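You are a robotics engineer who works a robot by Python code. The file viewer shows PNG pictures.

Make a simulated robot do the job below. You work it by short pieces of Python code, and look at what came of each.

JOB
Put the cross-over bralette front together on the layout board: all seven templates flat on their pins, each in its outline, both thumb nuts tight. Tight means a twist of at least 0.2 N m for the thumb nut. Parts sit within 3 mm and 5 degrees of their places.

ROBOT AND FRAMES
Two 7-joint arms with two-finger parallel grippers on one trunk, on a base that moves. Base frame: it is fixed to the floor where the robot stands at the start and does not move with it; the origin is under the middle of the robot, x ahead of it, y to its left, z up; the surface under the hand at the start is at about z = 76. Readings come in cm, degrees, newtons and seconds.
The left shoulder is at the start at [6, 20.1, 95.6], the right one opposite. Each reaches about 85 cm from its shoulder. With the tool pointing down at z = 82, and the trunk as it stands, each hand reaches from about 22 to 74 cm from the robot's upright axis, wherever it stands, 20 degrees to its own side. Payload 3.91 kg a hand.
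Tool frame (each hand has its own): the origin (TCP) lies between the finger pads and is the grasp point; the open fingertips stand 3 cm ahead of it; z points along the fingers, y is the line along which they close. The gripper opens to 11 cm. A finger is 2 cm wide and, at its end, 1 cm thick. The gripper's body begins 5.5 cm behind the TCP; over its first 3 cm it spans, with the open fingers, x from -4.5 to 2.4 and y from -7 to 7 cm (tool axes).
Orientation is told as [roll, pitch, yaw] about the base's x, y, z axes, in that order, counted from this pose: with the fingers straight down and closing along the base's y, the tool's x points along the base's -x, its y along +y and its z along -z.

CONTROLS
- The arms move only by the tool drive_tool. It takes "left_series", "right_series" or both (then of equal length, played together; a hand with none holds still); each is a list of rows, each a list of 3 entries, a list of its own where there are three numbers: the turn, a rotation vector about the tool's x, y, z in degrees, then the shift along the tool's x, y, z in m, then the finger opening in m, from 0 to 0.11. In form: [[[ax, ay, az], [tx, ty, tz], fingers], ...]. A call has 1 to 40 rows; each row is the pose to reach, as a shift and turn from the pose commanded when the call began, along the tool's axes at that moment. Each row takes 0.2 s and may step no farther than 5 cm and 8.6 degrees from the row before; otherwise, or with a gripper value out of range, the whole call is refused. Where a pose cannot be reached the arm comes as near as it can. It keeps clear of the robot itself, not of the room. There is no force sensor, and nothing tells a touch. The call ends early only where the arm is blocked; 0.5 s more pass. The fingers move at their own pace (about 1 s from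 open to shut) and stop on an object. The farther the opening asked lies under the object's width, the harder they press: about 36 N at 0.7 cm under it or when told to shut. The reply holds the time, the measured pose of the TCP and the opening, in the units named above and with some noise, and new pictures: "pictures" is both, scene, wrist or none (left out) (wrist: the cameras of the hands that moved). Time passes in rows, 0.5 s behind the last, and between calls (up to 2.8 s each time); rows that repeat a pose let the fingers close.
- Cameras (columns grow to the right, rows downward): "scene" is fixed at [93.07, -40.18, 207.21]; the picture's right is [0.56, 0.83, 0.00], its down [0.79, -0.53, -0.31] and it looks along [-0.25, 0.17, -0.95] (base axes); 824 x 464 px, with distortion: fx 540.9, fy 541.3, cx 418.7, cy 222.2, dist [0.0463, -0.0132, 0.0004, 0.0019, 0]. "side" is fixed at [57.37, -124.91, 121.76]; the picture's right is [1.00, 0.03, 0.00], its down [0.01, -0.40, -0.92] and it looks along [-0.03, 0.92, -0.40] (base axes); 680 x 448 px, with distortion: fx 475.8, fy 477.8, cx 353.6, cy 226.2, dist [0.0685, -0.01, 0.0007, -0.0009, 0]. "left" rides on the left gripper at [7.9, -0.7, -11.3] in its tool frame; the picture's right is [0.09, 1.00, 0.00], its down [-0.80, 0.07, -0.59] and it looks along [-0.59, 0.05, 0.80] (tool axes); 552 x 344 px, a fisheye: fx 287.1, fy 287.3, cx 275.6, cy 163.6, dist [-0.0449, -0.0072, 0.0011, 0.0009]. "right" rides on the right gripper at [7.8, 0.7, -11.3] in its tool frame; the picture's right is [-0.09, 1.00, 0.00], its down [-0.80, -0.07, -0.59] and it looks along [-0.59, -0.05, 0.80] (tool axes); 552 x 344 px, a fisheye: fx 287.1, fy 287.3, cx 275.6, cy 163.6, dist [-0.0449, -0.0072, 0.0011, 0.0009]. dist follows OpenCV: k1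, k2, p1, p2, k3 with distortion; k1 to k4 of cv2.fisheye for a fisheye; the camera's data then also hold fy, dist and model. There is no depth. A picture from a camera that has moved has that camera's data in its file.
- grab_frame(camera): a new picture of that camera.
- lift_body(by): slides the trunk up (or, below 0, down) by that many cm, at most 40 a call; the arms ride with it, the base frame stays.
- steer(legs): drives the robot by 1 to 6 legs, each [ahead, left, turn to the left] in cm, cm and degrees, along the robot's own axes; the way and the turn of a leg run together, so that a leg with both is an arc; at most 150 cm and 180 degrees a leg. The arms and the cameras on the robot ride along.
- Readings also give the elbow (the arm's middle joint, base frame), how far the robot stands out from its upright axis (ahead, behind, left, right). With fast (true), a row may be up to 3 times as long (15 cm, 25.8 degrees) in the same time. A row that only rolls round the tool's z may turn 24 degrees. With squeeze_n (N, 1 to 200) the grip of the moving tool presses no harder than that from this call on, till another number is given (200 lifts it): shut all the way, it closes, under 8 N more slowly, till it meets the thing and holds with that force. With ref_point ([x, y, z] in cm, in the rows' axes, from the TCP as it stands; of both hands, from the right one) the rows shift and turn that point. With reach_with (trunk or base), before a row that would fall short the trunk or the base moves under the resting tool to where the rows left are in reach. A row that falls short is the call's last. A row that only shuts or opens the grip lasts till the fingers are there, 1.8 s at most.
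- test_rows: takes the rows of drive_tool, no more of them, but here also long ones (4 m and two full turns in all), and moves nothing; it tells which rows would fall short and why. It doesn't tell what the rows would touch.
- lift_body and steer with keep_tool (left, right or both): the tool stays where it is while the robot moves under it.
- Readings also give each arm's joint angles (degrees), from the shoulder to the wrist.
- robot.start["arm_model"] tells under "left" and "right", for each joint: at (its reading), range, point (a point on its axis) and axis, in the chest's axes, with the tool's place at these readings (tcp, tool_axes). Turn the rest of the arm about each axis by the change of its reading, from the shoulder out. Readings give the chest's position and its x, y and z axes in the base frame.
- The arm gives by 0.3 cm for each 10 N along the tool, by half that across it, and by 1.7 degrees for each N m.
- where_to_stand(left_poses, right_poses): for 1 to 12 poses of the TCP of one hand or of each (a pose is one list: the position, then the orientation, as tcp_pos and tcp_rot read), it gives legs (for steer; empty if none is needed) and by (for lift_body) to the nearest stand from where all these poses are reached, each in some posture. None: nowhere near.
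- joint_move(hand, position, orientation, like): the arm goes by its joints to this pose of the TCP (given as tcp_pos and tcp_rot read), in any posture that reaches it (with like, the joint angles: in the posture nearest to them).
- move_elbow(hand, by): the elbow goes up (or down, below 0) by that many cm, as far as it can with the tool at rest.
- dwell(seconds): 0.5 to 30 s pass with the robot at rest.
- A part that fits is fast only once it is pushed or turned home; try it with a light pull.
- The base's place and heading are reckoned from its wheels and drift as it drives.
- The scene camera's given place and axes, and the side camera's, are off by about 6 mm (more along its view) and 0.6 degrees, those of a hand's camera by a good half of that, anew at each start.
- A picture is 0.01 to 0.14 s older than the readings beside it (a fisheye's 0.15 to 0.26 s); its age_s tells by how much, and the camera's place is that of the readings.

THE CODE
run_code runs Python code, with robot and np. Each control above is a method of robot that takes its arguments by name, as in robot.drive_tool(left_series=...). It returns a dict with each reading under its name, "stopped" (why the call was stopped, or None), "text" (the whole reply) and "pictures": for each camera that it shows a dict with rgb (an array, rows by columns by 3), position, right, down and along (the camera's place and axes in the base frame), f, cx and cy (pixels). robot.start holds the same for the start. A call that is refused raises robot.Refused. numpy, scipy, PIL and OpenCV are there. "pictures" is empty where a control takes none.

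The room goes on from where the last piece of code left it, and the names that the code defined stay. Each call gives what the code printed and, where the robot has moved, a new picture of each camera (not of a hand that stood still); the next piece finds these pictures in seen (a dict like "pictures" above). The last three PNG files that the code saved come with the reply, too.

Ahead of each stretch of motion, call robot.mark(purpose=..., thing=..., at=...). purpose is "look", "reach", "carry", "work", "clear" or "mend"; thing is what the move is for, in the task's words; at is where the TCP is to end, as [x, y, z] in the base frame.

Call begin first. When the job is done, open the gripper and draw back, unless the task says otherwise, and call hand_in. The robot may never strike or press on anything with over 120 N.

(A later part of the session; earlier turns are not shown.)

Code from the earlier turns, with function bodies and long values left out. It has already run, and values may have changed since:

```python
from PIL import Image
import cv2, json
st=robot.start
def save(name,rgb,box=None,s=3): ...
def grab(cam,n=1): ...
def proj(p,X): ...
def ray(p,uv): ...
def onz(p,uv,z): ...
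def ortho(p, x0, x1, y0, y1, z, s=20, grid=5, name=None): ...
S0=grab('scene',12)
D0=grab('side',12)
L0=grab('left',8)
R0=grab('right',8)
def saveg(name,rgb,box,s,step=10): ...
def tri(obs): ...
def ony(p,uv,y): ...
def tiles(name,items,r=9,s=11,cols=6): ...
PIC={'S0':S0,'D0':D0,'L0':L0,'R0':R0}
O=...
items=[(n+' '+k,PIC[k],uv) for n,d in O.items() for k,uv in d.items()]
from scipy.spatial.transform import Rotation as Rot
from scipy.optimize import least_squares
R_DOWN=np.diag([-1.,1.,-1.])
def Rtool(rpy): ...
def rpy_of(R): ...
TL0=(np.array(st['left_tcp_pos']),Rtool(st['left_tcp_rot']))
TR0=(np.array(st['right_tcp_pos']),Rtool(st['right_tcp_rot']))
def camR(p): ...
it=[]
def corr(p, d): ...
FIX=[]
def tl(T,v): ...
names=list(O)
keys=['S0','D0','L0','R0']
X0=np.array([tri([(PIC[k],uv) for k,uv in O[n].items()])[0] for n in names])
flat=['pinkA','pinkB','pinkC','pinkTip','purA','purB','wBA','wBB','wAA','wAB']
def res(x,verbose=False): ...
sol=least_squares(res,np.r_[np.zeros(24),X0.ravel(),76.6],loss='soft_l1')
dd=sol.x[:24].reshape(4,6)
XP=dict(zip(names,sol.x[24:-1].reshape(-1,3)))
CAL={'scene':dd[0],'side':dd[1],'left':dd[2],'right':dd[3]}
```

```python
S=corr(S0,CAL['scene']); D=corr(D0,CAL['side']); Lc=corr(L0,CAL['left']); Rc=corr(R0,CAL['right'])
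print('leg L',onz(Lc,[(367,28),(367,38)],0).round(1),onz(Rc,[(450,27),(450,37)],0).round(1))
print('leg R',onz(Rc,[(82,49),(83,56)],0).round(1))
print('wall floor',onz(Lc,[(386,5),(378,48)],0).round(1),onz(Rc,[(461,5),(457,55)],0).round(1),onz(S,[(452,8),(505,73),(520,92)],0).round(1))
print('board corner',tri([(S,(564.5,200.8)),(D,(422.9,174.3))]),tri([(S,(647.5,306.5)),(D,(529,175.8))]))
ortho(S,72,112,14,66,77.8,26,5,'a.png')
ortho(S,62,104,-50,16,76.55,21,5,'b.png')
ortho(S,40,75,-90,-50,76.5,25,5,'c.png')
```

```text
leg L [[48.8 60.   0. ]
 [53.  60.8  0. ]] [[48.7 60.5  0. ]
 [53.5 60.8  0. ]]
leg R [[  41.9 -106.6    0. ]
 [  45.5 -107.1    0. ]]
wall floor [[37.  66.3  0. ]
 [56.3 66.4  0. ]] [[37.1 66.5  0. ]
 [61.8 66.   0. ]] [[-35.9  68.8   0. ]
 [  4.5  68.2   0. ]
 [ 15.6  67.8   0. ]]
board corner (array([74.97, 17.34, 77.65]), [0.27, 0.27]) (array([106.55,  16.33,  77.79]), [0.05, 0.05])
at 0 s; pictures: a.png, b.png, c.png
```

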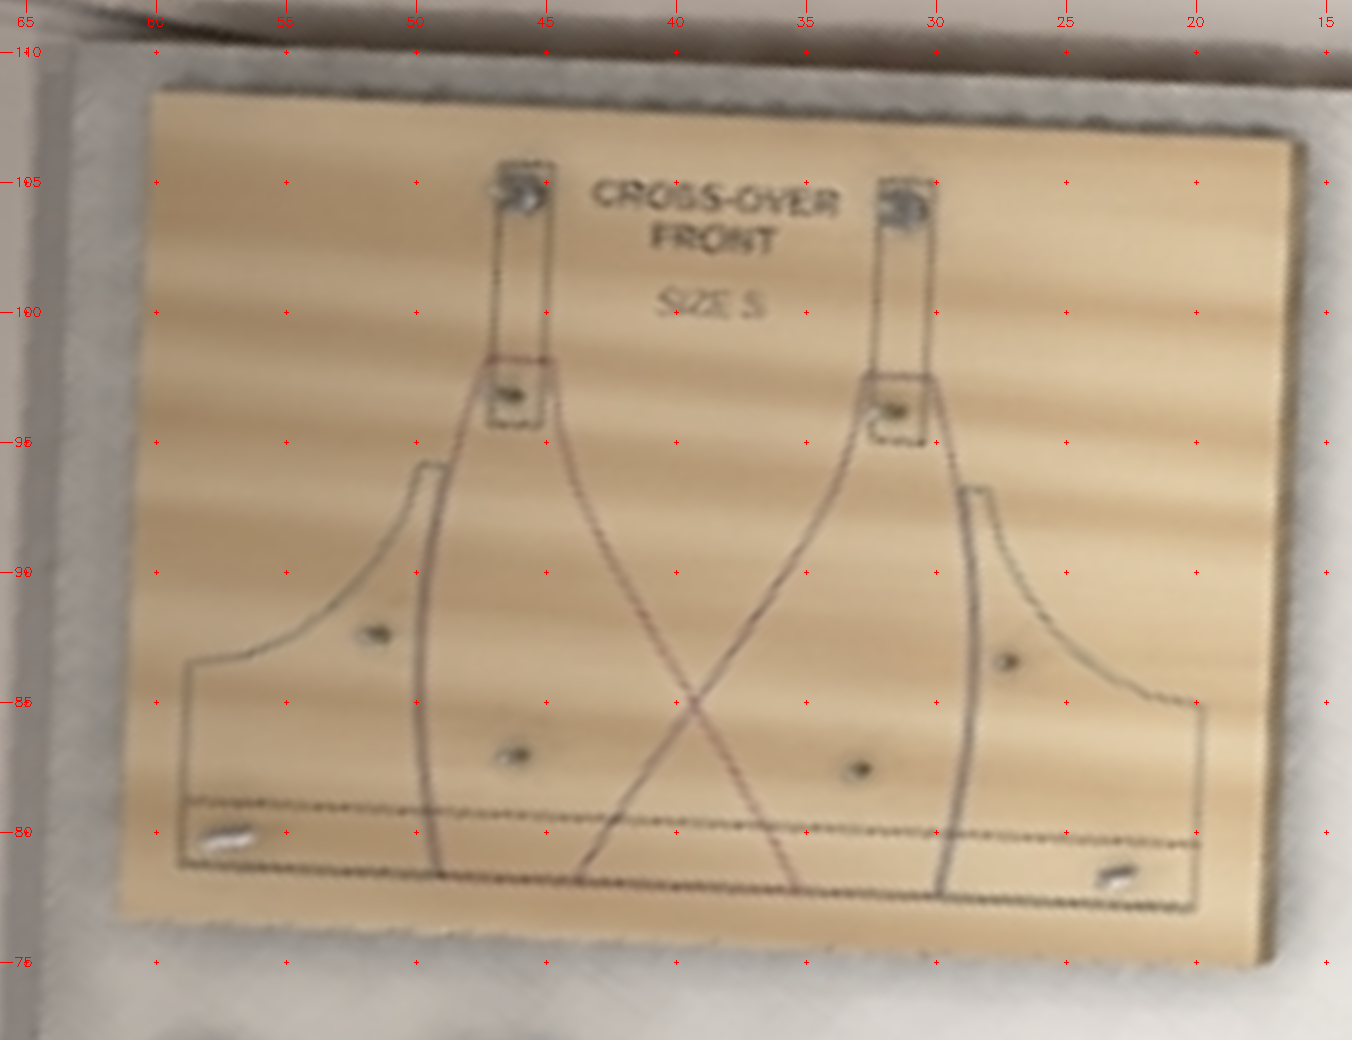

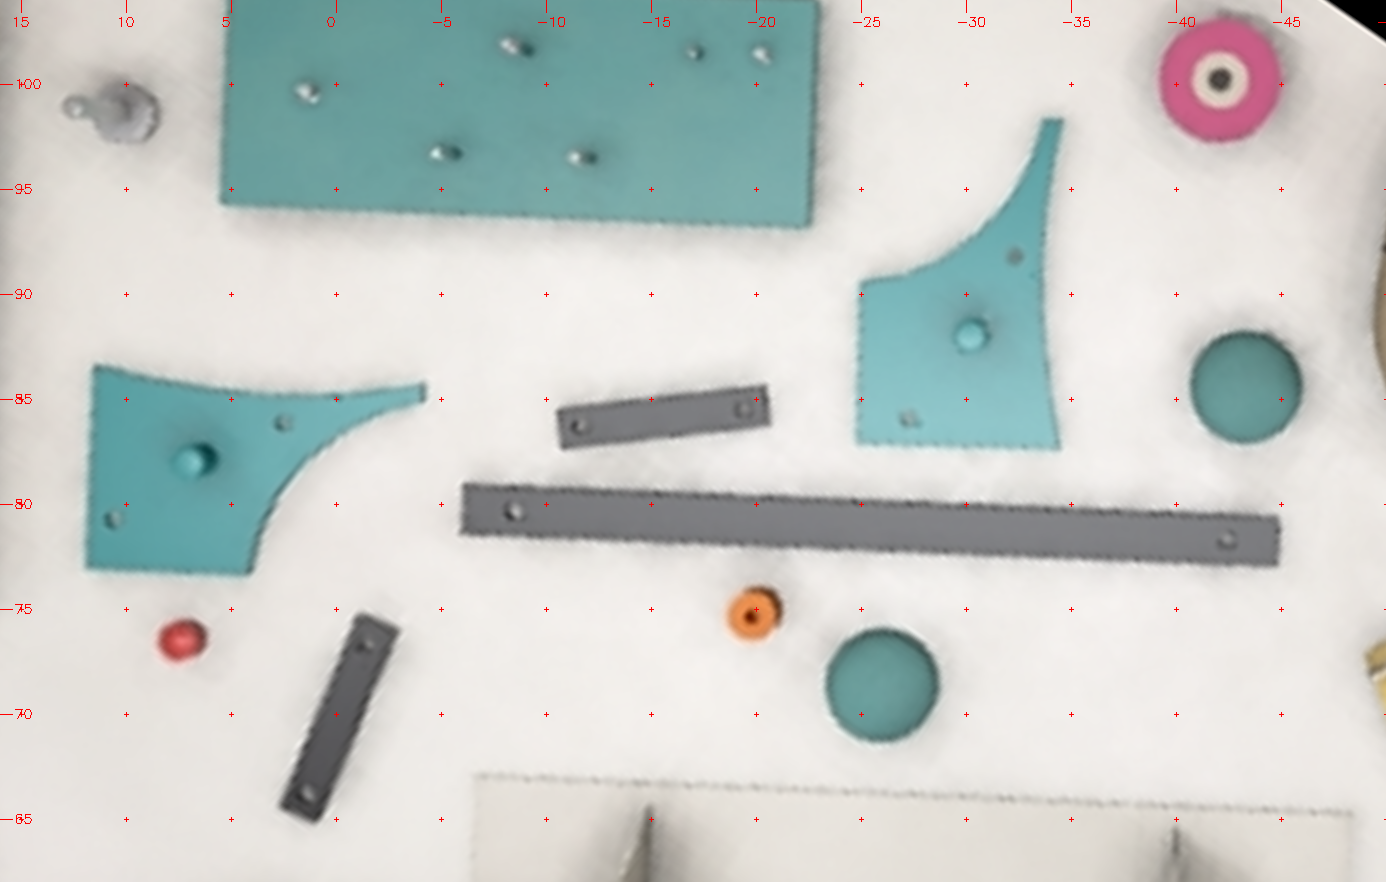

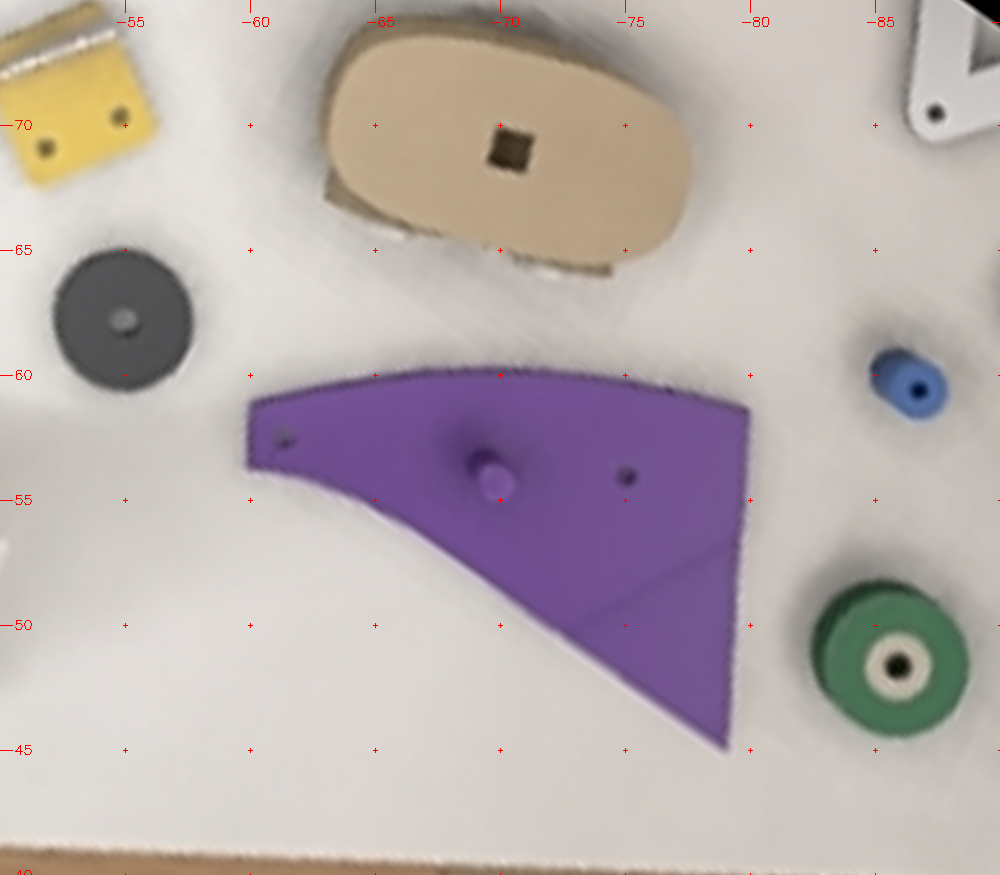

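```python
print('chest outline',onz(S,[(304,111),(355,99),(391,77),(425,48),(438,28)],79).round(1))
print('chest outline lo',onz(S,[(304,112),(395,78),(428,49),(438,30)],72).round(1))
AM=st['arm_model']
def fk(hand,q,chest=None):
    m=AM[hand]; R=np.eye(3); t=np.zeros(3); pts=[]
    for i in range(7):
        a=np.array(m['axis'][i]); a/=np.linalg.norm(a); p=np.array(m['point'][i]); pts.append(R@p+t)
        Ri=Rot.from_rotvec(a*np.radians(q[i]-m['at'][i])).as_matrix()
        t=t+R@(p-Ri@p); R=R@Ri
    P=R@np.array(m['tcp'])+t; Rt=R@np.array(m['tool_axes']).T; pts=np.array(pts)
    if chest is not None:
        c,Rc_=chest; P=Rc_@P+c; Rt=Rc_@Rt; pts=pts@Rc_.T+c
    return P,Rt,pts
def Rz(a): return Rot.from_euler('z',a,degrees=True).as_matrix()
def chest_of(r): return np.array(r['chest position']),np.array(r['chest axes']).T
def ik(hand,P,R,chest,q0,w=0.01):
    rg=np.array(AM[hand]['range']); q0=np.array(q0,float)
    def f(q):
        p,r,pts=fk(hand,q,chest); return np.r_[p-P,Rot.from_matrix(r@R.T).as_rotvec()*30,w*(q-q0)*np.array([1,.3,2,.1,1,.3,.02])]
    s=least_squares(f,np.clip(q0,rg[:,0]+1,rg[:,1]-1),bounds=(rg[:,0],rg[:,1])); p,r,pts=fk(hand,s.x,chest)
    return s.x.round(0),round(float(np.linalg.norm(p-P)),2),pts[3].round(1)
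def stand(x,y,h,dz): return np.array([x,y,95.5+dz]),Rz(h)
qL=st['left_joint angles'];qR=st['right_joint angles']
for lab,c,jobs in [('S1',stand(29,-24,-10,18),[('left',(88,-30,79.8),57),('right',(56.3,-69.4,79.8),-6)]),
  ('E',stand(25,21,8,18),[('left',(83.7,54,81.6),56),('left',(56.2,21.3,79.8),-90),('left',(56.2,21.3,79.8),90),('left',(88.7,46,81.6),90),('left',(88.7,46,81.6),-90),('right',(88.1,32.25,81.6),-96)]),
  ('E2',stand(32,20,4,18),[('left',(88.7,46,81.6),90),('right',(88.1,32.25,81.6),-96),('right',(79,-25.5,79.1),88),('right',(79.1,39.5,81.4),88),('left',(69.8,0,79.1),-20)])]:
    for h,P,yaw in jobs: print(lab,h,P,yaw,ik(h,np.array(P),Rtool([0,0,yaw]),c,qL if h=='left' else qR))
print(robot.where_to_stand(left_poses=[[88,-30,79.8,0,0,57]],right_poses=[[56.3,-69.4,79.8,0,0,-6]])['text'])
```

```text
chest outline [[ 17.5 -23.6  79. ]
 [ 22.  -10.7  79. ]
 [ 21.8   0.8  79. ]
 [ 19.6  13.4  79. ]
 [ 16.4  20.   79. ]]
chest outline lo [[ 13.6 -22.8  72. ]
 [ 18.9   3.8  72. ]
 [ 16.4  16.9  72. ]
 [ 12.8  22.9  72. ]]
S1 left (88, -30, 79.8) 57 (array([-11.,  81.,  -1.,  57., -25.,  49.,  96.]), 0.0, array([ 69.7, -15.2, 120.8]))
S1 right (56.3, -69.4, 79.8) -6 (array([ 30.,  48., -12., 110., -34.,  13.,  -8.]), 0.01, array([ 49.3, -67.7, 130.7]))
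E left (83.7, 54, 81.6) 56 (array([  7.,  74.,  -2.,  53., -23.,  53.,  54.]), 0.0, array([ 58.9,  53.2, 121. ]))
E left (56.2, 21.3, 79.8) -90 (array([-43.,  72.,  -8., 110., -37.,  13., -21.]), 0.01, array([ 53.7,  28. , 130.7]))
E left (56.2, 21.3, 79.8) 90 (array([-43.,  72.,  -8., 110., -37.,  13., 159.]), 0.01, array([ 53.7,  28. , 130.7]))
E left (88.7, 46, 81.6) 90 (array([ -0.,  84.,  -1.,  35., -22.,  62.,  93.]), 0.0, array([ 61.2,  47.4, 116.7]))
E left (88.7, 46, 81.6) -90 (array([ -0.,  84.,  -1.,  35., -22.,  62., -87.]), 0.0, array([ 61.2,  47.4, 116.7]))
E right (88.1, 32.25, 81.6) -96 (array([-16.,  95.,   4.,  25., -26.,  68., 131.]), 0.0, array([ 64.4,  15.7, 113.9]))
E2 left (88.7, 46, 81.6) 90 (array([  4.,  68.,  -3.,  68., -25.,  44.,  99.]), 0.0, array([ 67.2,  49.2, 124.5]))
E2 right (88.1, 32.25, 81.6) -96 (array([-22.,  88.,   4.,  48., -28.,  56., 141.]), 0.0, array([ 69.6,  14. , 119.3]))
E2 right (79, -25.5, 79.1) 88 (array([  38.,   55.,   -3.,   81.,  -24.,   33., -104.]), 0.01, array([ 62.7, -20.7, 125.8]))
E2 right (79.1, 39.5, 81.4) 88 (array([-33.,  87.,   5.,  57., -29.,  51., -29.]), 0.0, array([ 66.4,  18.7, 121.5]))
E2 left (69.8, 0, 79.1) -20 (array([-47.,  89.,   4.,  67., -26.,  42.,  45.]), 0.0, array([ 61. ,  19.2, 122.6]))
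legs: [[37.5, -30.0, 0.0]]
by: -10.0
at 0 s; pictures: scene, side
```

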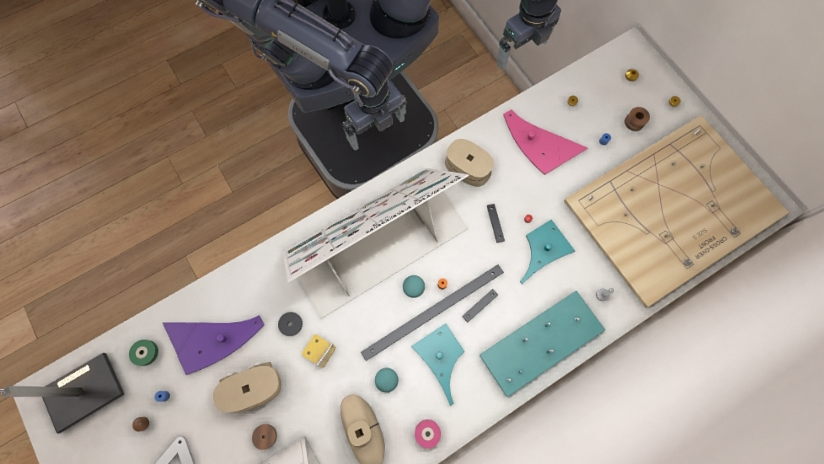

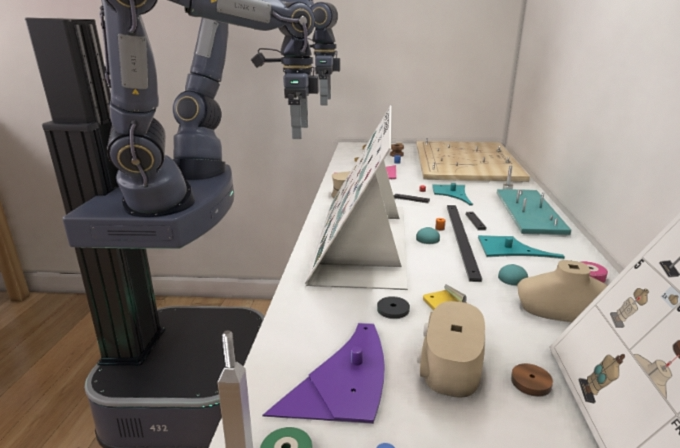

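```python
LOG=[]
def show(r):
    LOG.append(r); global last; last=r
    for k in ('stopped','time','left_tcp_pos','left_tcp_rot','left_opening','left_joint angles','left_elbow','right_tcp_pos','right_tcp_rot','right_opening','right_joint angles','right_elbow','robot x, y, heading','chest position','stands out'):
        if k in r: print(k,r[k],end=' | ')
    print()
robot.mark(purpose='reach',thing='purple cup template and left wing template',at=[56.3,-69.4,79.8])
r=robot.lift_body(by=18); show(r)
r=robot.steer(legs=[[29,-22.5,-10]]); show(r); print(r['text'])
```

```text
stopped None | time 2.8 | left_tcp_pos [44.54, 22.84, 119.48] | left_tcp_rot [0.0, 0.2, -0.1] | left_opening 11.02 | left_joint angles [-9.7, 14.6, 0.0, 88.1, -20.0, 81.4, 13.4] | left_elbow [14.64, 30.05, 144.74] | right_tcp_pos [41.76, -15.25, 118.5] | right_tcp_rot [0.0, 0.1, 0.0] | right_opening 11.01 | right_joint angles [-15.5, 14.9, 6.0, 94.6, -20.5, 79.0, 26.9] | right_elbow [14.26, -29.22, 145.15] | robot x, y, heading [0.03, 0.13, -0.1] | chest position [0.23, -0.04, 113.43] | stands out [49.1, 28.7, 36.8, 36.3] | 
stopped None | time 5.5 | left_tcp_pos [74.85, -9.68, 119.48] | left_tcp_rot [0.0, 0.2, -10.1] | left_opening 11.02 | left_joint angles [-9.7, 14.6, 0.0, 88.0, -20.0, 81.5, 13.4] | left_elbow [46.33, 2.8, 144.81] | right_tcp_pos [65.37, -46.73, 118.57] | right_tcp_rot [0.0, 0.1, -10.2] | right_opening 11.01 | right_joint angles [-15.6, 14.9, 6.0, 94.5, -20.5, 79.1, 26.9] | right_elbow [35.75, -55.47, 145.08] | robot x, y, heading [26.59, -24.26, -10.3] | chest position [27.05, -24.27, 113.64] | stands out [49.2, 28.7, 36.8, 36.4] | 
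time: 5.5
left_tcp_pos: [74.85, -9.68, 119.48]
left_tcp_rot: [0.0, 0.2, -10.1]
left_opening: 11.02
left_joint angles: [-9.7, 14.6, 0.0, 88.0, -20.0, 81.5, 13.4]
left_elbow: [46.33, 2.8, 144.81]
right_tcp_pos: [65.37, -46.73, 118.57]
right_tcp_rot: [0.0, 0.1, -10.2]
right_opening: 11.01
right_joint angles: [-15.6, 14.9, 6.0, 94.5, -20.5, 79.1, 26.9]
right_elbow: [35.75, -55.47, 145.08]
trunk travel left (down, up): [-58.0, 1.0]
robot x, y, heading: [26.59, -24.26, -10.3]
stands out: [49.2, 28.7, 36.8, 36.4]
chest position: [27.05, -24.27, 113.64]
chest axes: [[0.9842, -0.1772, -0.0019], [0.1772, 0.9842, 0.0], [0.0019, -0.0004, 1.0]]
at 5 s; pictures: scene, right, left, side
```

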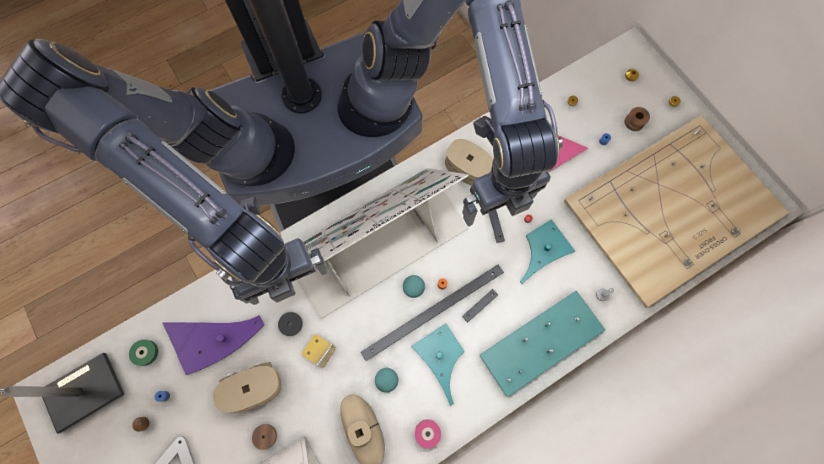

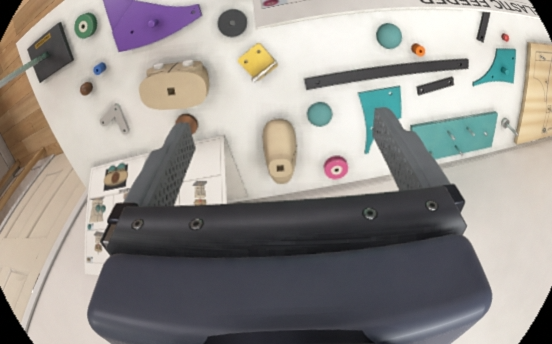

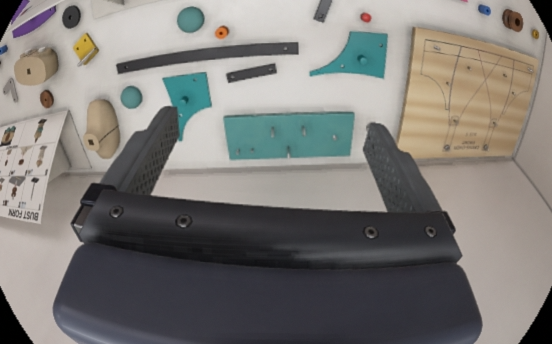

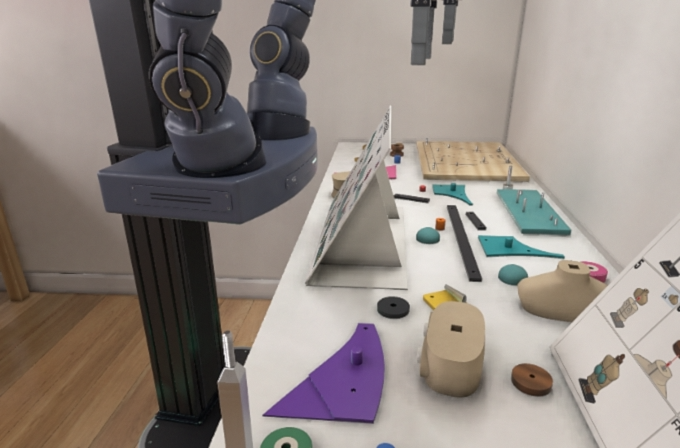

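```python
MOUNT={'left':np.array([7.9,-0.7,-11.3]),'right':np.array([7.8,0.7,-11.3])}
for h in ('left','right'):
    for lab,p,r in (('start',st['pictures'][h],st),('now',seen[h],last)):
        R=Rtool(r[h+'_tcp_rot']); print(h,lab,(R.T@(p['position']-np.array(r[h+'_tcp_pos']))).round(2),(R.T@camR(p)).T.round(4).ravel(),p['position'])
L1=grab('left',8); R1=grab('right',8); print(L1['position'],R1['position'])
PIC.update(L1=L1,R1=R1)
XP['bandL']=onz(S,[(492.4,273.3)],76.65)[0]
it=[];PRED={}
for k,h in (('L1','left'),('R1','right')):
    c=corr(PIC[k],CAL[h])
    for n,X in XP.items():
        uv=proj(c,X)
        if 5<uv[0]<547 and 5<uv[1]<200: it.append((n+' '+k,PIC[k],uv)); PRED[n,k]=uv
tiles('a.png',it,cols=7)
print({k:v.round(1).tolist() for k,v in PRED.items()})
```

```text
left start [  7.66  -0.68 -11.19] [ 9.010e-02  9.959e-01  6.000e-04 -8.011e-01  7.290e-02 -5.940e-01
 -5.916e-01  5.310e-02  8.045e-01] [ 36.87  22.02 112.86]
left now [  7.93  -0.65 -11.36] [ 8.650e-02  9.963e-01  8.000e-04 -8.015e-01  7.010e-02 -5.939e-01
 -5.917e-01  5.080e-02  8.045e-01] [ 66.97  -8.94 130.87]
right start [  7.93   0.61 -11.32] [-8.840e-02  9.961e-01 -8.000e-04 -8.021e-01 -7.170e-02 -5.929e-01
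 -5.906e-01 -5.180e-02  8.053e-01] [ 33.9  -14.66 111.95]
right now [  7.89   0.46 -11.3 ] [-0.0893  0.9961  0.0011 -0.8002 -0.0711 -0.5955 -0.5929 -0.0541  0.8034] [ 57.71 -44.88 129.88]
[ 66.97  -8.94 130.87] [ 57.71 -44.88 129.88]
{('nut2', 'L1'): [534.9, 34.2], ('blue', 'L1'): [485.2, 10.6], ('purA', 'L1'): [49.1, 9.5], ('purB', 'L1'): [19.0, 23.9], ('wBA', 'L1'): [192.6, 80.4], ('wBB', 'L1'): [178.5, 116.2], ('wAA', 'L1'): [378.9, 45.6], ('wAB', 'L1'): [340.0, 66.9], ('bandR', 'L1'): [124.0, 67.8], ('orange', 'L1'): [218.4, 33.9], ('disc', 'L1'): [68.5, 17.9], ('ring', 'L1'): [149.4, 154.3], ('brown', 'L1'): [44.0, 100.4], ('sq2', 'L1'): [27.4, 72.0], ('bandL', 'L1'): [283.0, 49.7], ('pinkC', 'R1'): [528.9, 10.8], ('purA', 'R1'): [192.2, 10.7], ('purB', 'R1'): [131.1, 31.0], ('wBA', 'R1'): [390.7, 92.5], ('wBB', 'R1'): [372.4, 127.7], ('wAA', 'R1'): [513.4, 56.8], ('wAB', 'R1'): [493.0, 75.5], ('bandR', 'R1'): [317.2, 81.3], ('orange', 'R1'): [420.9, 49.8], ('disc', 'R1'): [231.5, 21.8], ('postBaseL', 'R1'): [462.4, 8.9], ('ring', 'R1'): [336.8, 169.5], ('brown', 'R1'): [185.2, 125.3], ('sq2', 'R1'): [170.6, 90.6], ('bandL', 'R1'): [461.1, 63.5]}
at 5 s; pictures: a.png
```

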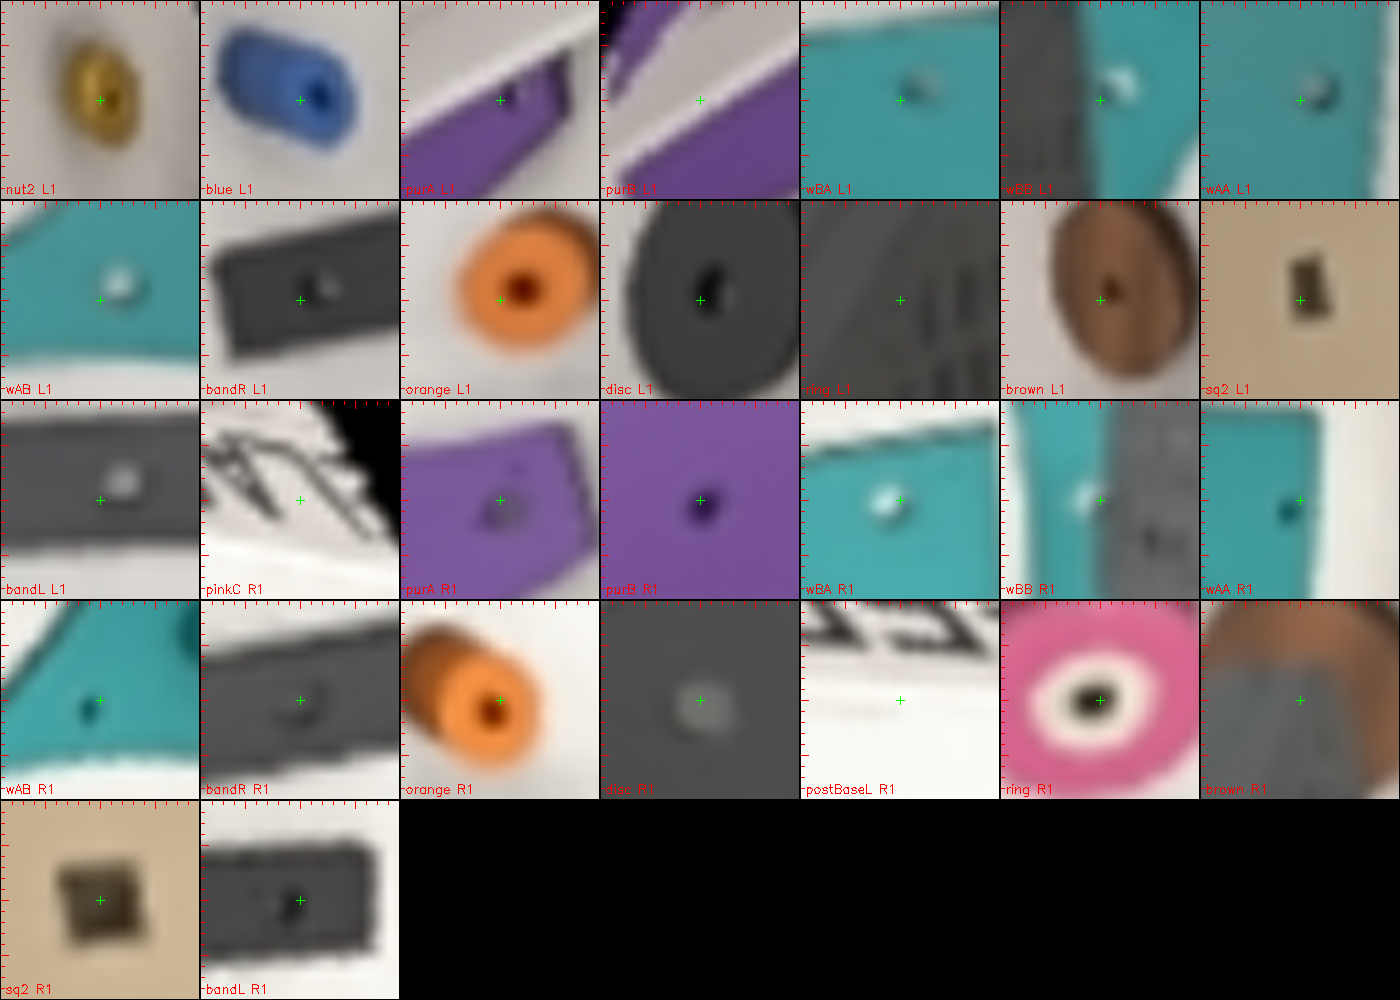

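```python
from scipy.interpolate import PchipInterpolator, CubicSpline
def mount(h):
    tw=5.07 if h=='left' else -5.07
    a=np.radians(36.36)
    Rm=np.array([[0,1,0],[-np.cos(a),0,-np.sin(a)],[-np.sin(a),0,np.cos(a)]]).T
    return Rz(-tw)@np.array([7.88,0,-11.3]),Rz(-tw)@Rm
def tool_from(p,h):
    m,Rm=mount(h); U,_,Vt=np.linalg.svd(camR(p)); R=U@Vt@Rm.T
    return np.asarray(p['position'])-R@m,R
for h in ('left','right'):
    for p in (st['pictures'][h],seen[h]):
        P_,R_=tool_from(p,h); print(h,P_.round(2),rpy_of(R_).round(2))
CMD={}
def sync(h,opening=None):
    p=robot.grab_frame(camera=h)['pictures'][h]; P_,R_=tool_from(p,h)
    CMD[h]=dict(P=P_,rpy=rpy_of(R_),o=opening if opening is not None else CMD[h]['o'])
sync('left',11.);sync('right',11.)
def Rw(rpy): return Rtool(rpy)
def path(h,wps,vmax=4.2,wmax=8.0,nmin=3):
    # wps: list of (P, rpy or yaw, opening cm); returns dense table and number of rows needed
    c=CMD[h]; K=[np.r_[c['P'],c['rpy'],c['o']]]
    for P_,a,o in wps:
        a=np.r_[K[-1][3:5],a] if np.isscalar(a) else np.array(a,float)
        K.append(np.r_[P_,a,K[-1][6] if o is None else o])
    K=np.array(K); d=np.diff(K,axis=0)
    seg=np.maximum(np.maximum(np.linalg.norm(d[:,:3],axis=1)/vmax,np.linalg.norm(d[:,3:6],axis=1)/wmax),1e-3)
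    s=np.r_[0,np.cumsum(seg)]; u=np.linspace(0,s[-1],600); T=PchipInterpolator(s,K)(u)
    d=np.diff(T,axis=0); seg=np.maximum(np.maximum(np.linalg.norm(d[:,:3],axis=1)/vmax,np.linalg.norm(d[:,3:6],axis=1)/wmax),1e-7)
    s=np.r_[0,np.cumsum(seg)]; L=s[-1]
    n=max(nmin,int(np.ceil(L+3 if L>3 else 2*np.sqrt(L*3))))
    return T,s,n
def sample(T,s,n):
    L=s[-1]; t=(np.arange(n*20)+.5)/20; ramp=min(3,n/2) if n-L<3.6 else min(n/2,max(3,min(n-L,n/3)))
    v=np.sin(np.pi/2*np.clip(np.minimum(t,n-t)/ramp,0,1))**2
    c=np.cumsum(v)/v.sum()*L; q=c[19::20]
    return np.stack([np.interp(q,s,T[:,j]) for j in range(7)],1)
def rows_of(h,K):
    c=CMD[h]; R0=Rw(c['rpy']); out=[]
    for k in K:
        rv=np.degrees(Rot.from_matrix(R0.T@Rw(k[3:6])).as_rotvec())
        out.append([[float(x) for x in rv],[float(x) for x in R0.T@(k[:3]-c['P'])/100],float(np.clip(k[6],0,11)/100)])
    return out
def plan(left=None,right=None,**kw):
    Ps={h:path(h,w,**kw) for h,w in (('left',left),('right',right)) if w}
    n=max(p[2] for p in Ps.values())
    return {h:sample(p[0],p[1],n) for h,p in Ps.items()}
def test(Ks):
    r=robot.test_rows(**{h+'_series':rows_of(h,K) for h,K in Ks.items()}); print('test:',r['text'])
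def run(Ks,quiet=False,**kw):
    r=robot.drive_tool(**{h+'_series':rows_of(h,K) for h,K in Ks.items()},**kw)
    for h,K in Ks.items(): CMD[h]=dict(P=K[-1,:3].copy(),rpy=K[-1,3:6].copy(),o=K[-1,6])
    LOG.append(r); global last; last=r
    print('rows',len(K),'stopped',r['stopped'],'t',r['time'],'chest',r['chest position'])
    for h in Ks:
        p=robot.grab_frame(camera=h)['pictures'][h]; P_,R_=tool_from(p,h)
        print(h,'cmd',CMD[h]['P'].round(2),CMD[h]['rpy'].round(2),'| cam',P_.round(2),rpy_of(R_).round(2),'| read',r[h+'_tcp_pos'],r[h+'_tcp_rot'],'open',r[h+'_opening'],'\n   q',r[h+'_joint angles'],'elbow',r[h+'_elbow'])
    if r['stopped']: print(r['text'])
    return r
Ks=plan(left=[((86.5,-27.5,99),(0,0,42),5.5),((87.95,-30,86),(0,0,57),4.5)],right=[((57.5,-65,106),(0,0,-8),7),((56.3,-69.4,86),(0,0,-6.2),4.5)])
print({h:K.round(1) for h,K in Ks.items()}); test(Ks)
```

```text
left [ 44.72  22.71 101.56] [-0.02  0.02  0.  ]
left [ 74.79  -9.65 119.55] [ -0.04   0.12 -10.2 ]
right [ 41.75 -15.35 100.65] [ 0.05 -0.01 -0.  ]
right [ 65.32 -46.98 118.59] [ -0.08  -0.08 -10.26]
{'left': array([[ 7.500e+01, -9.900e+00,  1.194e+02, -0.000e+00,  1.000e-01,
        -9.600e+00,  1.090e+01],
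       [ 7.600e+01, -1.140e+01,  1.185e+02, -0.000e+00,  1.000e-01,
        -5.900e+00,  1.050e+01],
       [ 7.770e+01, -1.400e+01,  1.168e+02, -0.000e+00,  1.000e-01,
         8.000e-01,  9.700e+00],
       [ 7.950e+01, -1.680e+01,  1.146e+02, -0.000e+00,  1.000e-01,
         7.900e+00,  8.900e+00],
       [ 8.130e+01, -1.940e+01,  1.121e+02, -0.000e+00,  0.000e+00,
         1.490e+01,  8.100e+00],
       [ 8.290e+01, -2.180e+01,  1.094e+02, -0.000e+00,  0.000e+00,
         2.180e+01,  7.400e+00],
       [ 8.430e+01, -2.400e+01,  1.064e+02, -0.000e+00,  0.000e+00,
         2.850e+01,  6.700e+00],
       [ 8.550e+01, -2.580e+01,  1.031e+02, -0.000e+00,  0.000e+00,
         3.500e+01,  6.100e+00],
       [ 8.640e+01, -2.730e+01,  9.950e+01, -0.000e+00,  0.000e+00,
         4.120e+01,  5.600e+00],
       [ 8.710e+01, -2.840e+01,  9.580e+01,  0.000e+00,  0.000e+00,
         4.670e+01,  5.100e+00],
       [ 8.760e+01, -2.930e+01,  9.190e+01,  0.000e+00,  0.000e+00,
         5.130e+01,  4.800e+00],
       [ 8.790e+01, -2.980e+01,  8.830e+01,  0.000e+00,  0.000e+00,
         5.490e+01,  4.600e+00],
       [ 8.790e+01, -3.000e+01,  8.630e+01,  0.000e+00,  0.000e+00,
         5.670e+01,  4.500e+00],
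       [ 8.800e+01, -3.000e+01,  8.600e+01,  0.000e+00,  0.000e+00,
         5.700e+01,  4.500e+00]]), 'right': array([[ 6.520e+01, -4.730e+01,  1.185e+02, -1.000e-01, -1.000e-01,
        -1.020e+01,  1.090e+01],
       [ 6.440e+01, -4.910e+01,  1.179e+02, -1.000e-01, -1.000e-01,
        -1.010e+01,  1.060e+01],
       [ 6.290e+01, -5.220e+01,  1.167e+02, -1.000e-01, -1.000e-01,
        -9.700e+00,  1.000e+01],
       [ 6.140e+01, -5.560e+01,  1.150e+02, -0.000e+00, -0.000e+00,
        -9.400e+00,  9.400e+00],
       [ 6.000e+01, -5.880e+01,  1.130e+02, -0.000e+00, -0.000e+00,
        -9.000e+00,  8.700e+00],
       [ 5.870e+01, -6.170e+01,  1.105e+02, -0.000e+00, -0.000e+00,
        -8.600e+00,  8.000e+00],
       [ 5.780e+01, -6.420e+01,  1.074e+02, -0.000e+00, -0.000e+00,
        -8.200e+00,  7.300e+00],
       [ 5.720e+01, -6.600e+01,  1.038e+02,  0.000e+00,  0.000e+00,
        -7.700e+00,  6.600e+00],
       [ 5.680e+01, -6.730e+01,  1.000e+02,  0.000e+00,  0.000e+00,
        -7.300e+00,  6.000e+00],
       [ 5.660e+01, -6.830e+01,  9.610e+01,  0.000e+00,  0.000e+00,
        -7.000e+00,  5.500e+00],
       [ 5.640e+01, -6.900e+01,  9.210e+01,  0.000e+00,  0.000e+00,
        -6.700e+00,  5.100e+00],
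       [ 5.630e+01, -6.930e+01,  8.840e+01,  0.000e+00,  0.000e+00,
        -6.400e+00,  4.700e+00],
       [ 5.630e+01, -6.940e+01,  8.640e+01,  0.000e+00,  0.000e+00,
        -6.200e+00,  4.500e+00],
       [ 5.630e+01, -6.940e+01,  8.600e+01,  0.000e+00,  0.000e+00,
        -6.200e+00,  4.500e+00]])}
test: every row is in reach
at 5 s; pictures: scene, side
```

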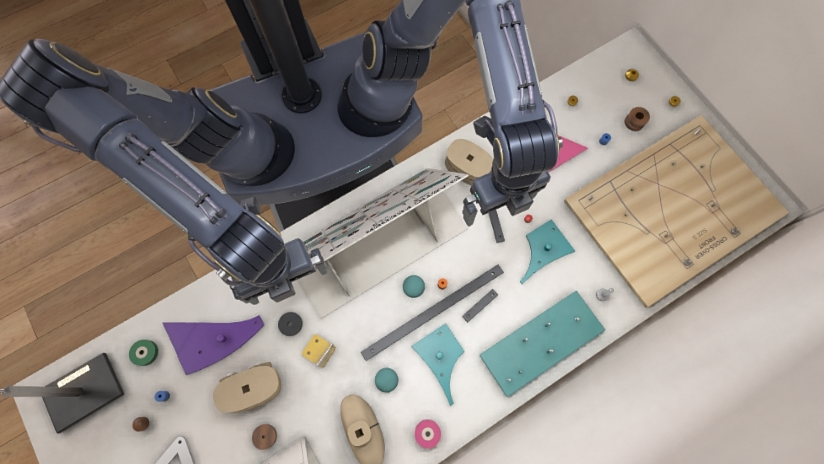

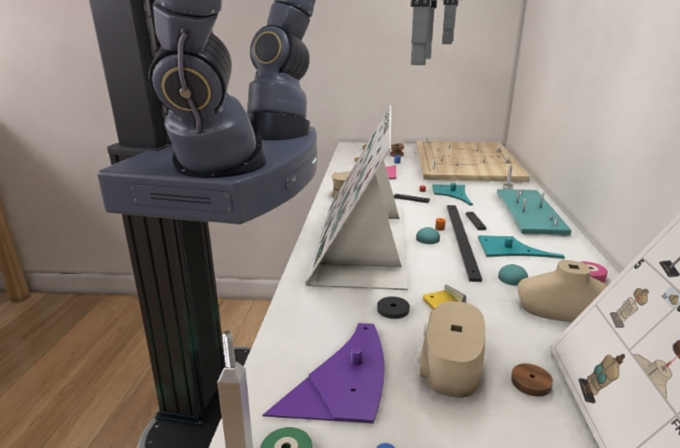

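```python
np.set_printoptions(suppress=True,linewidth=170)
robot.mark(purpose='reach',thing='purple cup template (right hand) and left wing template (left hand)',at=[56.3,-69.4,86])
r=run(Ks)
L2=grab('left',8); R2=grab('right',8); PIC.update(L2=L2,R2=R2)
KIN={'L2':dict(CMD['left']),'R2':dict(CMD['right'])}
saveg('a.png',L2['rgb'],(130,0,430,220),4.5,10); saveg('b.png',R2['rgb'],(100,0,460,220),3.8,10)
```

```text
rows 14 stopped None t 9.9 chest [27.01, -24.3, 113.53]
left cmd [ 87.95 -30.    86.  ] [ 0.  0. 57.] | cam [ 87.78 -30.    86.13] [-0.13 -0.19 57.  ] | read [87.91, -29.95, 86.1] [-0.1, -0.1, 57.1] open 4.49 
   q [-17.8, 75.0, -12.3, 57.0, -9.5, 53.4, 87.1] elbow [65.9, -17.43, 125.11]
right cmd [ 56.3 -69.4  86. ] [ 0.   0.  -6.2] | cam [ 56.07 -69.2   85.98] [ 0.04  0.26 -5.9 ] | read [56.18, -69.05, 86.04] [-0.1, 0.4, -6.0] open 4.5 
   q [21.8, 38.6, -14.1, 111.7, -23.3, 21.6, -15.2] elbow [45.74, -64.77, 135.62]
at 10 s; pictures: scene, right, left, side, a.png, b.png
```

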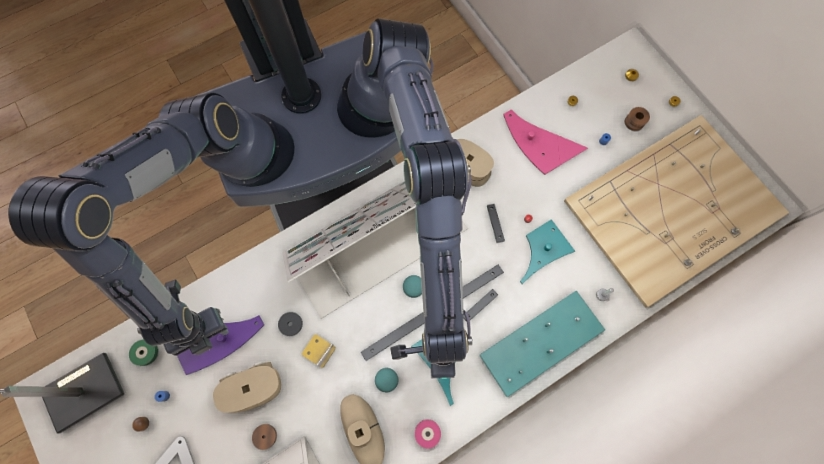

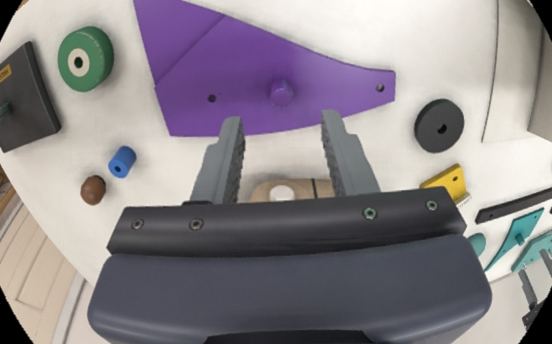

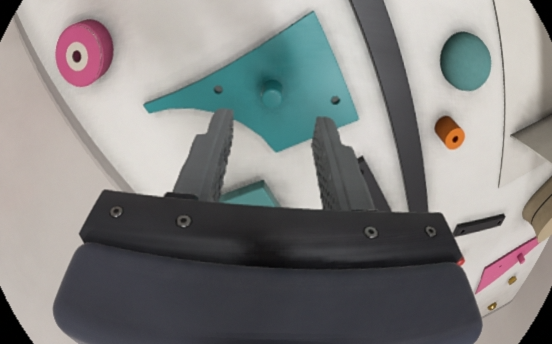

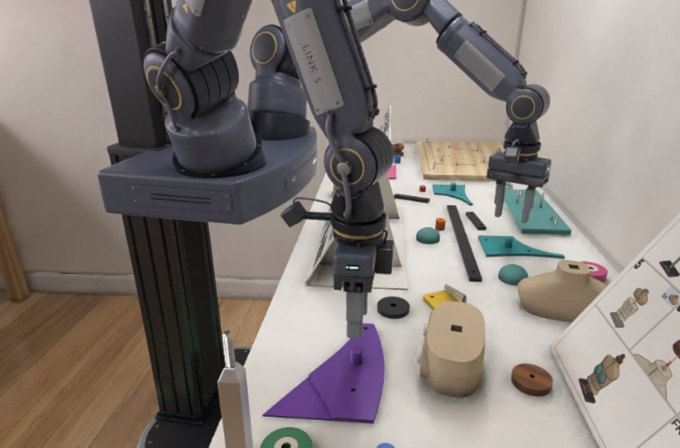

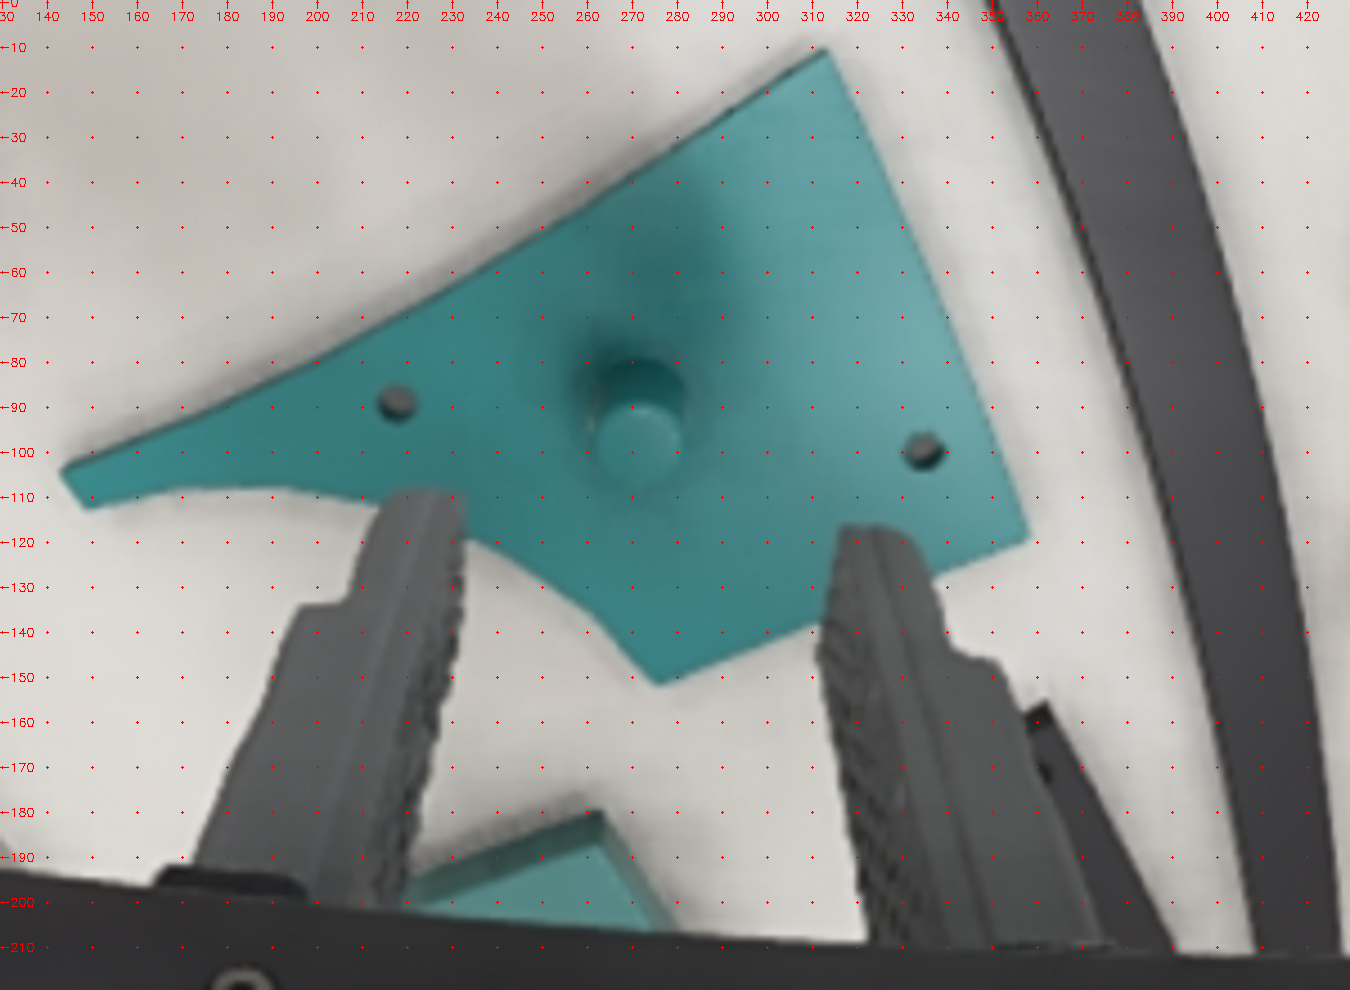

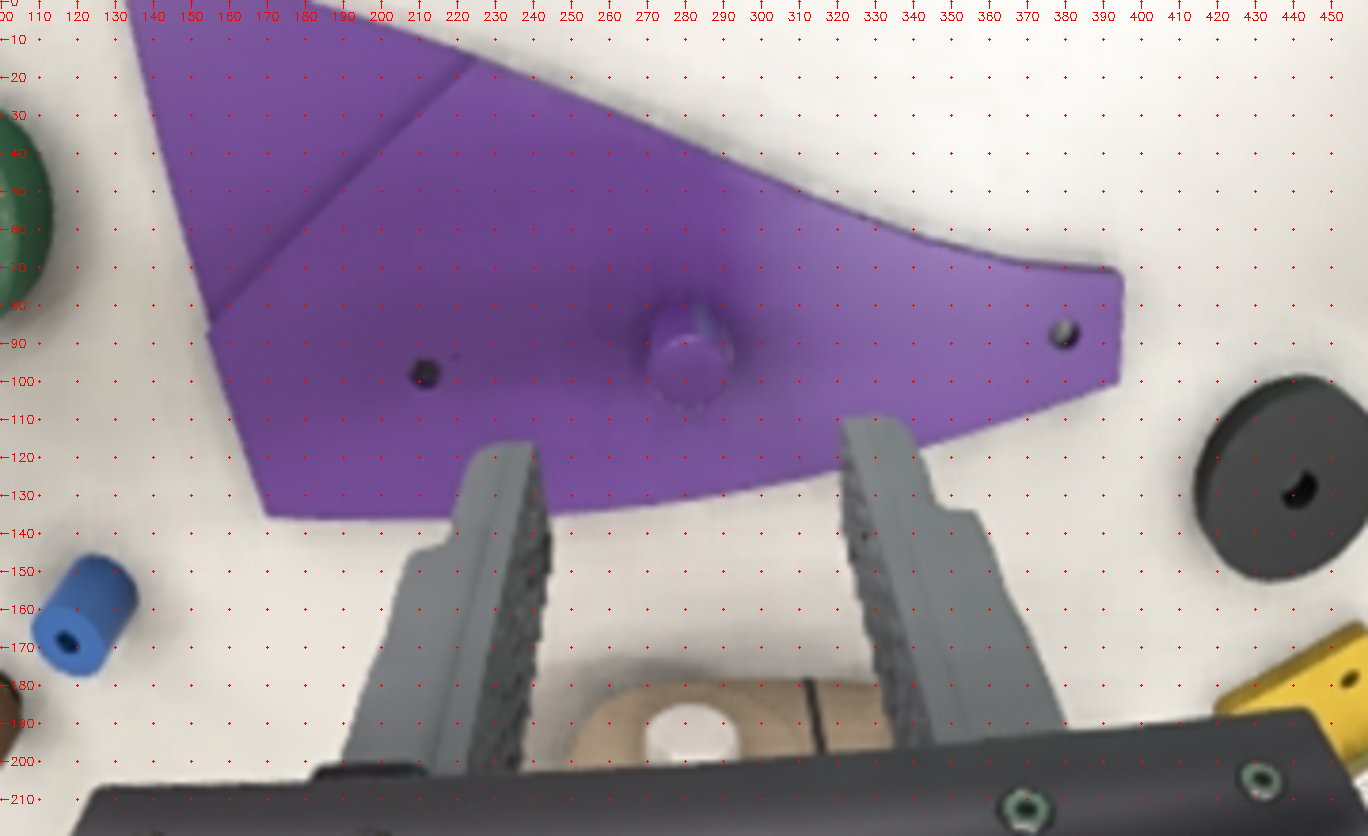

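```python
from scipy.ndimage import map_coordinates, gaussian_filter1d
def samp(p,uv):
    im=p.get('f32',p['rgb'].astype(np.float32)); uv=np.asarray(uv,np.float32); sh=uv.shape[:-1]
    u=uv.reshape(-1,2); n=len(u); m=int(np.ceil(n/1000))*1000; u=np.vstack([u,np.zeros((m-n,2),np.float32)]).reshape(-1,1000,2)
    return np.stack([map_coordinates(im[...,c],[u[...,1],u[...,0]],order=3,mode='nearest') for c in range(3)],-1).reshape(-1,3)[:n].reshape(sh+(3,))
def fit_hole(c,uv0,z,r0=0.37,span=0.2,angs=None,ret=False):
    # rim of a hole in a horizontal plane z: outermost half-contrast crossing from the plate's colour
    C=onz(c,uv0,z)[0]; r=r0
    A=np.radians(np.arange(0,360,10.)) if angs is None else np.radians(angs)
    for it in range(4):
        rr=np.linspace(r-span,r+span,41); d=np.stack([np.cos(A),np.sin(A),0*A],-1)
        col=samp(c,proj(c,C+d[:,None]*rr[None,:,None]))
        g=np.linalg.norm(col-col[:,-3:].mean(1,keepdims=True),axis=2)
        pts=[];w=[]
        for i in range(len(A)):
            dg=-np.gradient(gaussian_filter1d(g[i],1.5)); dg=np.maximum(dg,0); 
            k=np.argmax(dg*np.exp(-.5*((rr-r)/(span*.7))**2)); lo,hi=max(k-7,0),min(k+8,41); ww=np.maximum(dg[lo:hi]-.4*dg[k],0)
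            if ww.sum()<=0: continue
            pts.append(C+d[i]*(ww@rr[lo:hi])/ww.sum()); w.append(min(dg[k],2.0))
        pts=np.array(pts);w=np.array(w)/max(w)
        s=least_squares(lambda x:w*(np.hypot(pts[:,0]-x[0],pts[:,1]-x[1])-x[2]),[C[0],C[1],r],loss='soft_l1',f_scale=.015)
        C=np.array([s.x[0],s.x[1],z]); r=s.x[2]
    return proj(c,C),C,r,float(np.std(s.fun))
cL=corr(L2,CAL['left']); cR=corr(R2,CAL['right'])
H={}
for n,k,c,uv in [('wBB','L2',cL,(217.6,89.2)),('wBA','L2',cL,(335,100)),('purB','R2',cR,(211.5,98)),('purA','R2',cR,(379.7,87.5))]:
    u,C,rad,e=fit_hole(c,uv,76.5); H[n]=C; O[n][k]=tuple(u); print(n,u.round(2),C.round(2),round(rad,3),round(e,3),'was',XP[n].round(2))
print(np.linalg.norm(H['wBA']-H['wBB']),np.linalg.norm(H['purA']-H['purB']))
def circ(c,C,r,n=60):
    A=np.linspace(0,2*np.pi,n); return proj(c,np.asarray(C)+r*np.stack([np.cos(A),np.sin(A),0*A],-1))
def overlay(p,box,s,curves=(),pts=(),name=None,gain=1):
    x0,y0,x1,y1=box
    gx=(np.arange(int((x1-x0)*s))+.5)/s-.5+x0; gy=(np.arange(int((y1-y0)*s))+.5)/s-.5+y0
    mx,my=np.meshgrid(gx,gy); im=p.get('f32',p['rgb'].astype(np.float32))
    a=np.clip(gain*cv2.remap(im,mx.astype(np.float32),my.astype(np.float32),cv2.INTER_CUBIC),0,255).astype(np.uint8)
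    f=lambda q:np.round(((np.asarray(q)-[x0,y0]+.5)*s-.5)*16).astype(np.int32)
    for cu in curves:
        col=(255,255,0)
        if isinstance(cu,tuple): cu,col=cu
        cv2.polylines(a,[f(cu)],False,col,1,cv2.LINE_AA,4)
    for q in pts: cv2.drawMarker(a,tuple(int(v) for v in f(q)//16),(0,255,0),cv2.MARKER_CROSS,7,1)
    if name: Image.fromarray(a).save(name)
    return a
for z in (78.3,78.5,78.7): print(z,onz(cL,[(271.4,98.6)],z).round(2),onz(cR,[(281,96.5)],z).round(2))
KL=onz(cL,[(271.4,98.6)],78.5)[0]; KR=onz(cR,[(281,96.5)],78.5)[0]
a=overlay(L2,(205,70,345,115),10,[circ(cL,H['wBA'],.37),circ(cL,H['wBB'],.37),circ(cL,KL,.7),circ(cL,KL-[0,0,2],.7)],gain=1.5)
b=overlay(R2,(200,70,400,115),7,[circ(cR,H['purA'],.37),circ(cR,H['purB'],.37),circ(cR,KR,.7),circ(cR,KR-[0,0,2],.7)],gain=1.5)
Image.fromarray(np.vstack([a,b])).save('a.png')
```

```text
wBB [217.84  89.22] [ 91.72 -31.97  76.5 ] 0.359 0.008 was [ 91.79 -32.32  76.48]
wBA [334.8   99.85] [ 83.93 -26.88  76.5 ] 0.381 0.012 was [ 84.04 -27.28  76.49]
purB [211.54  98.08] [ 55.84 -74.72  76.5 ] 0.335 0.016 was [ 55.91 -75.1   76.48]
purA [379.58  87.36] [ 57.31 -61.09  76.5 ] 0.368 0.021 was [ 57.4  -61.37  76.49]
9.30745817760896 13.709375721285992
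78.3 [[ 88.01 -29.91  78.3 ]] [[ 56.14 -69.1   78.3 ]]
78.5 [[ 87.97 -29.99  78.5 ]] [[ 56.05 -69.08  78.5 ]]
78.7 [[ 87.93 -30.06  78.7 ]] [[ 55.97 -69.07  78.7 ]]
at 10 s; pictures: a.png
```

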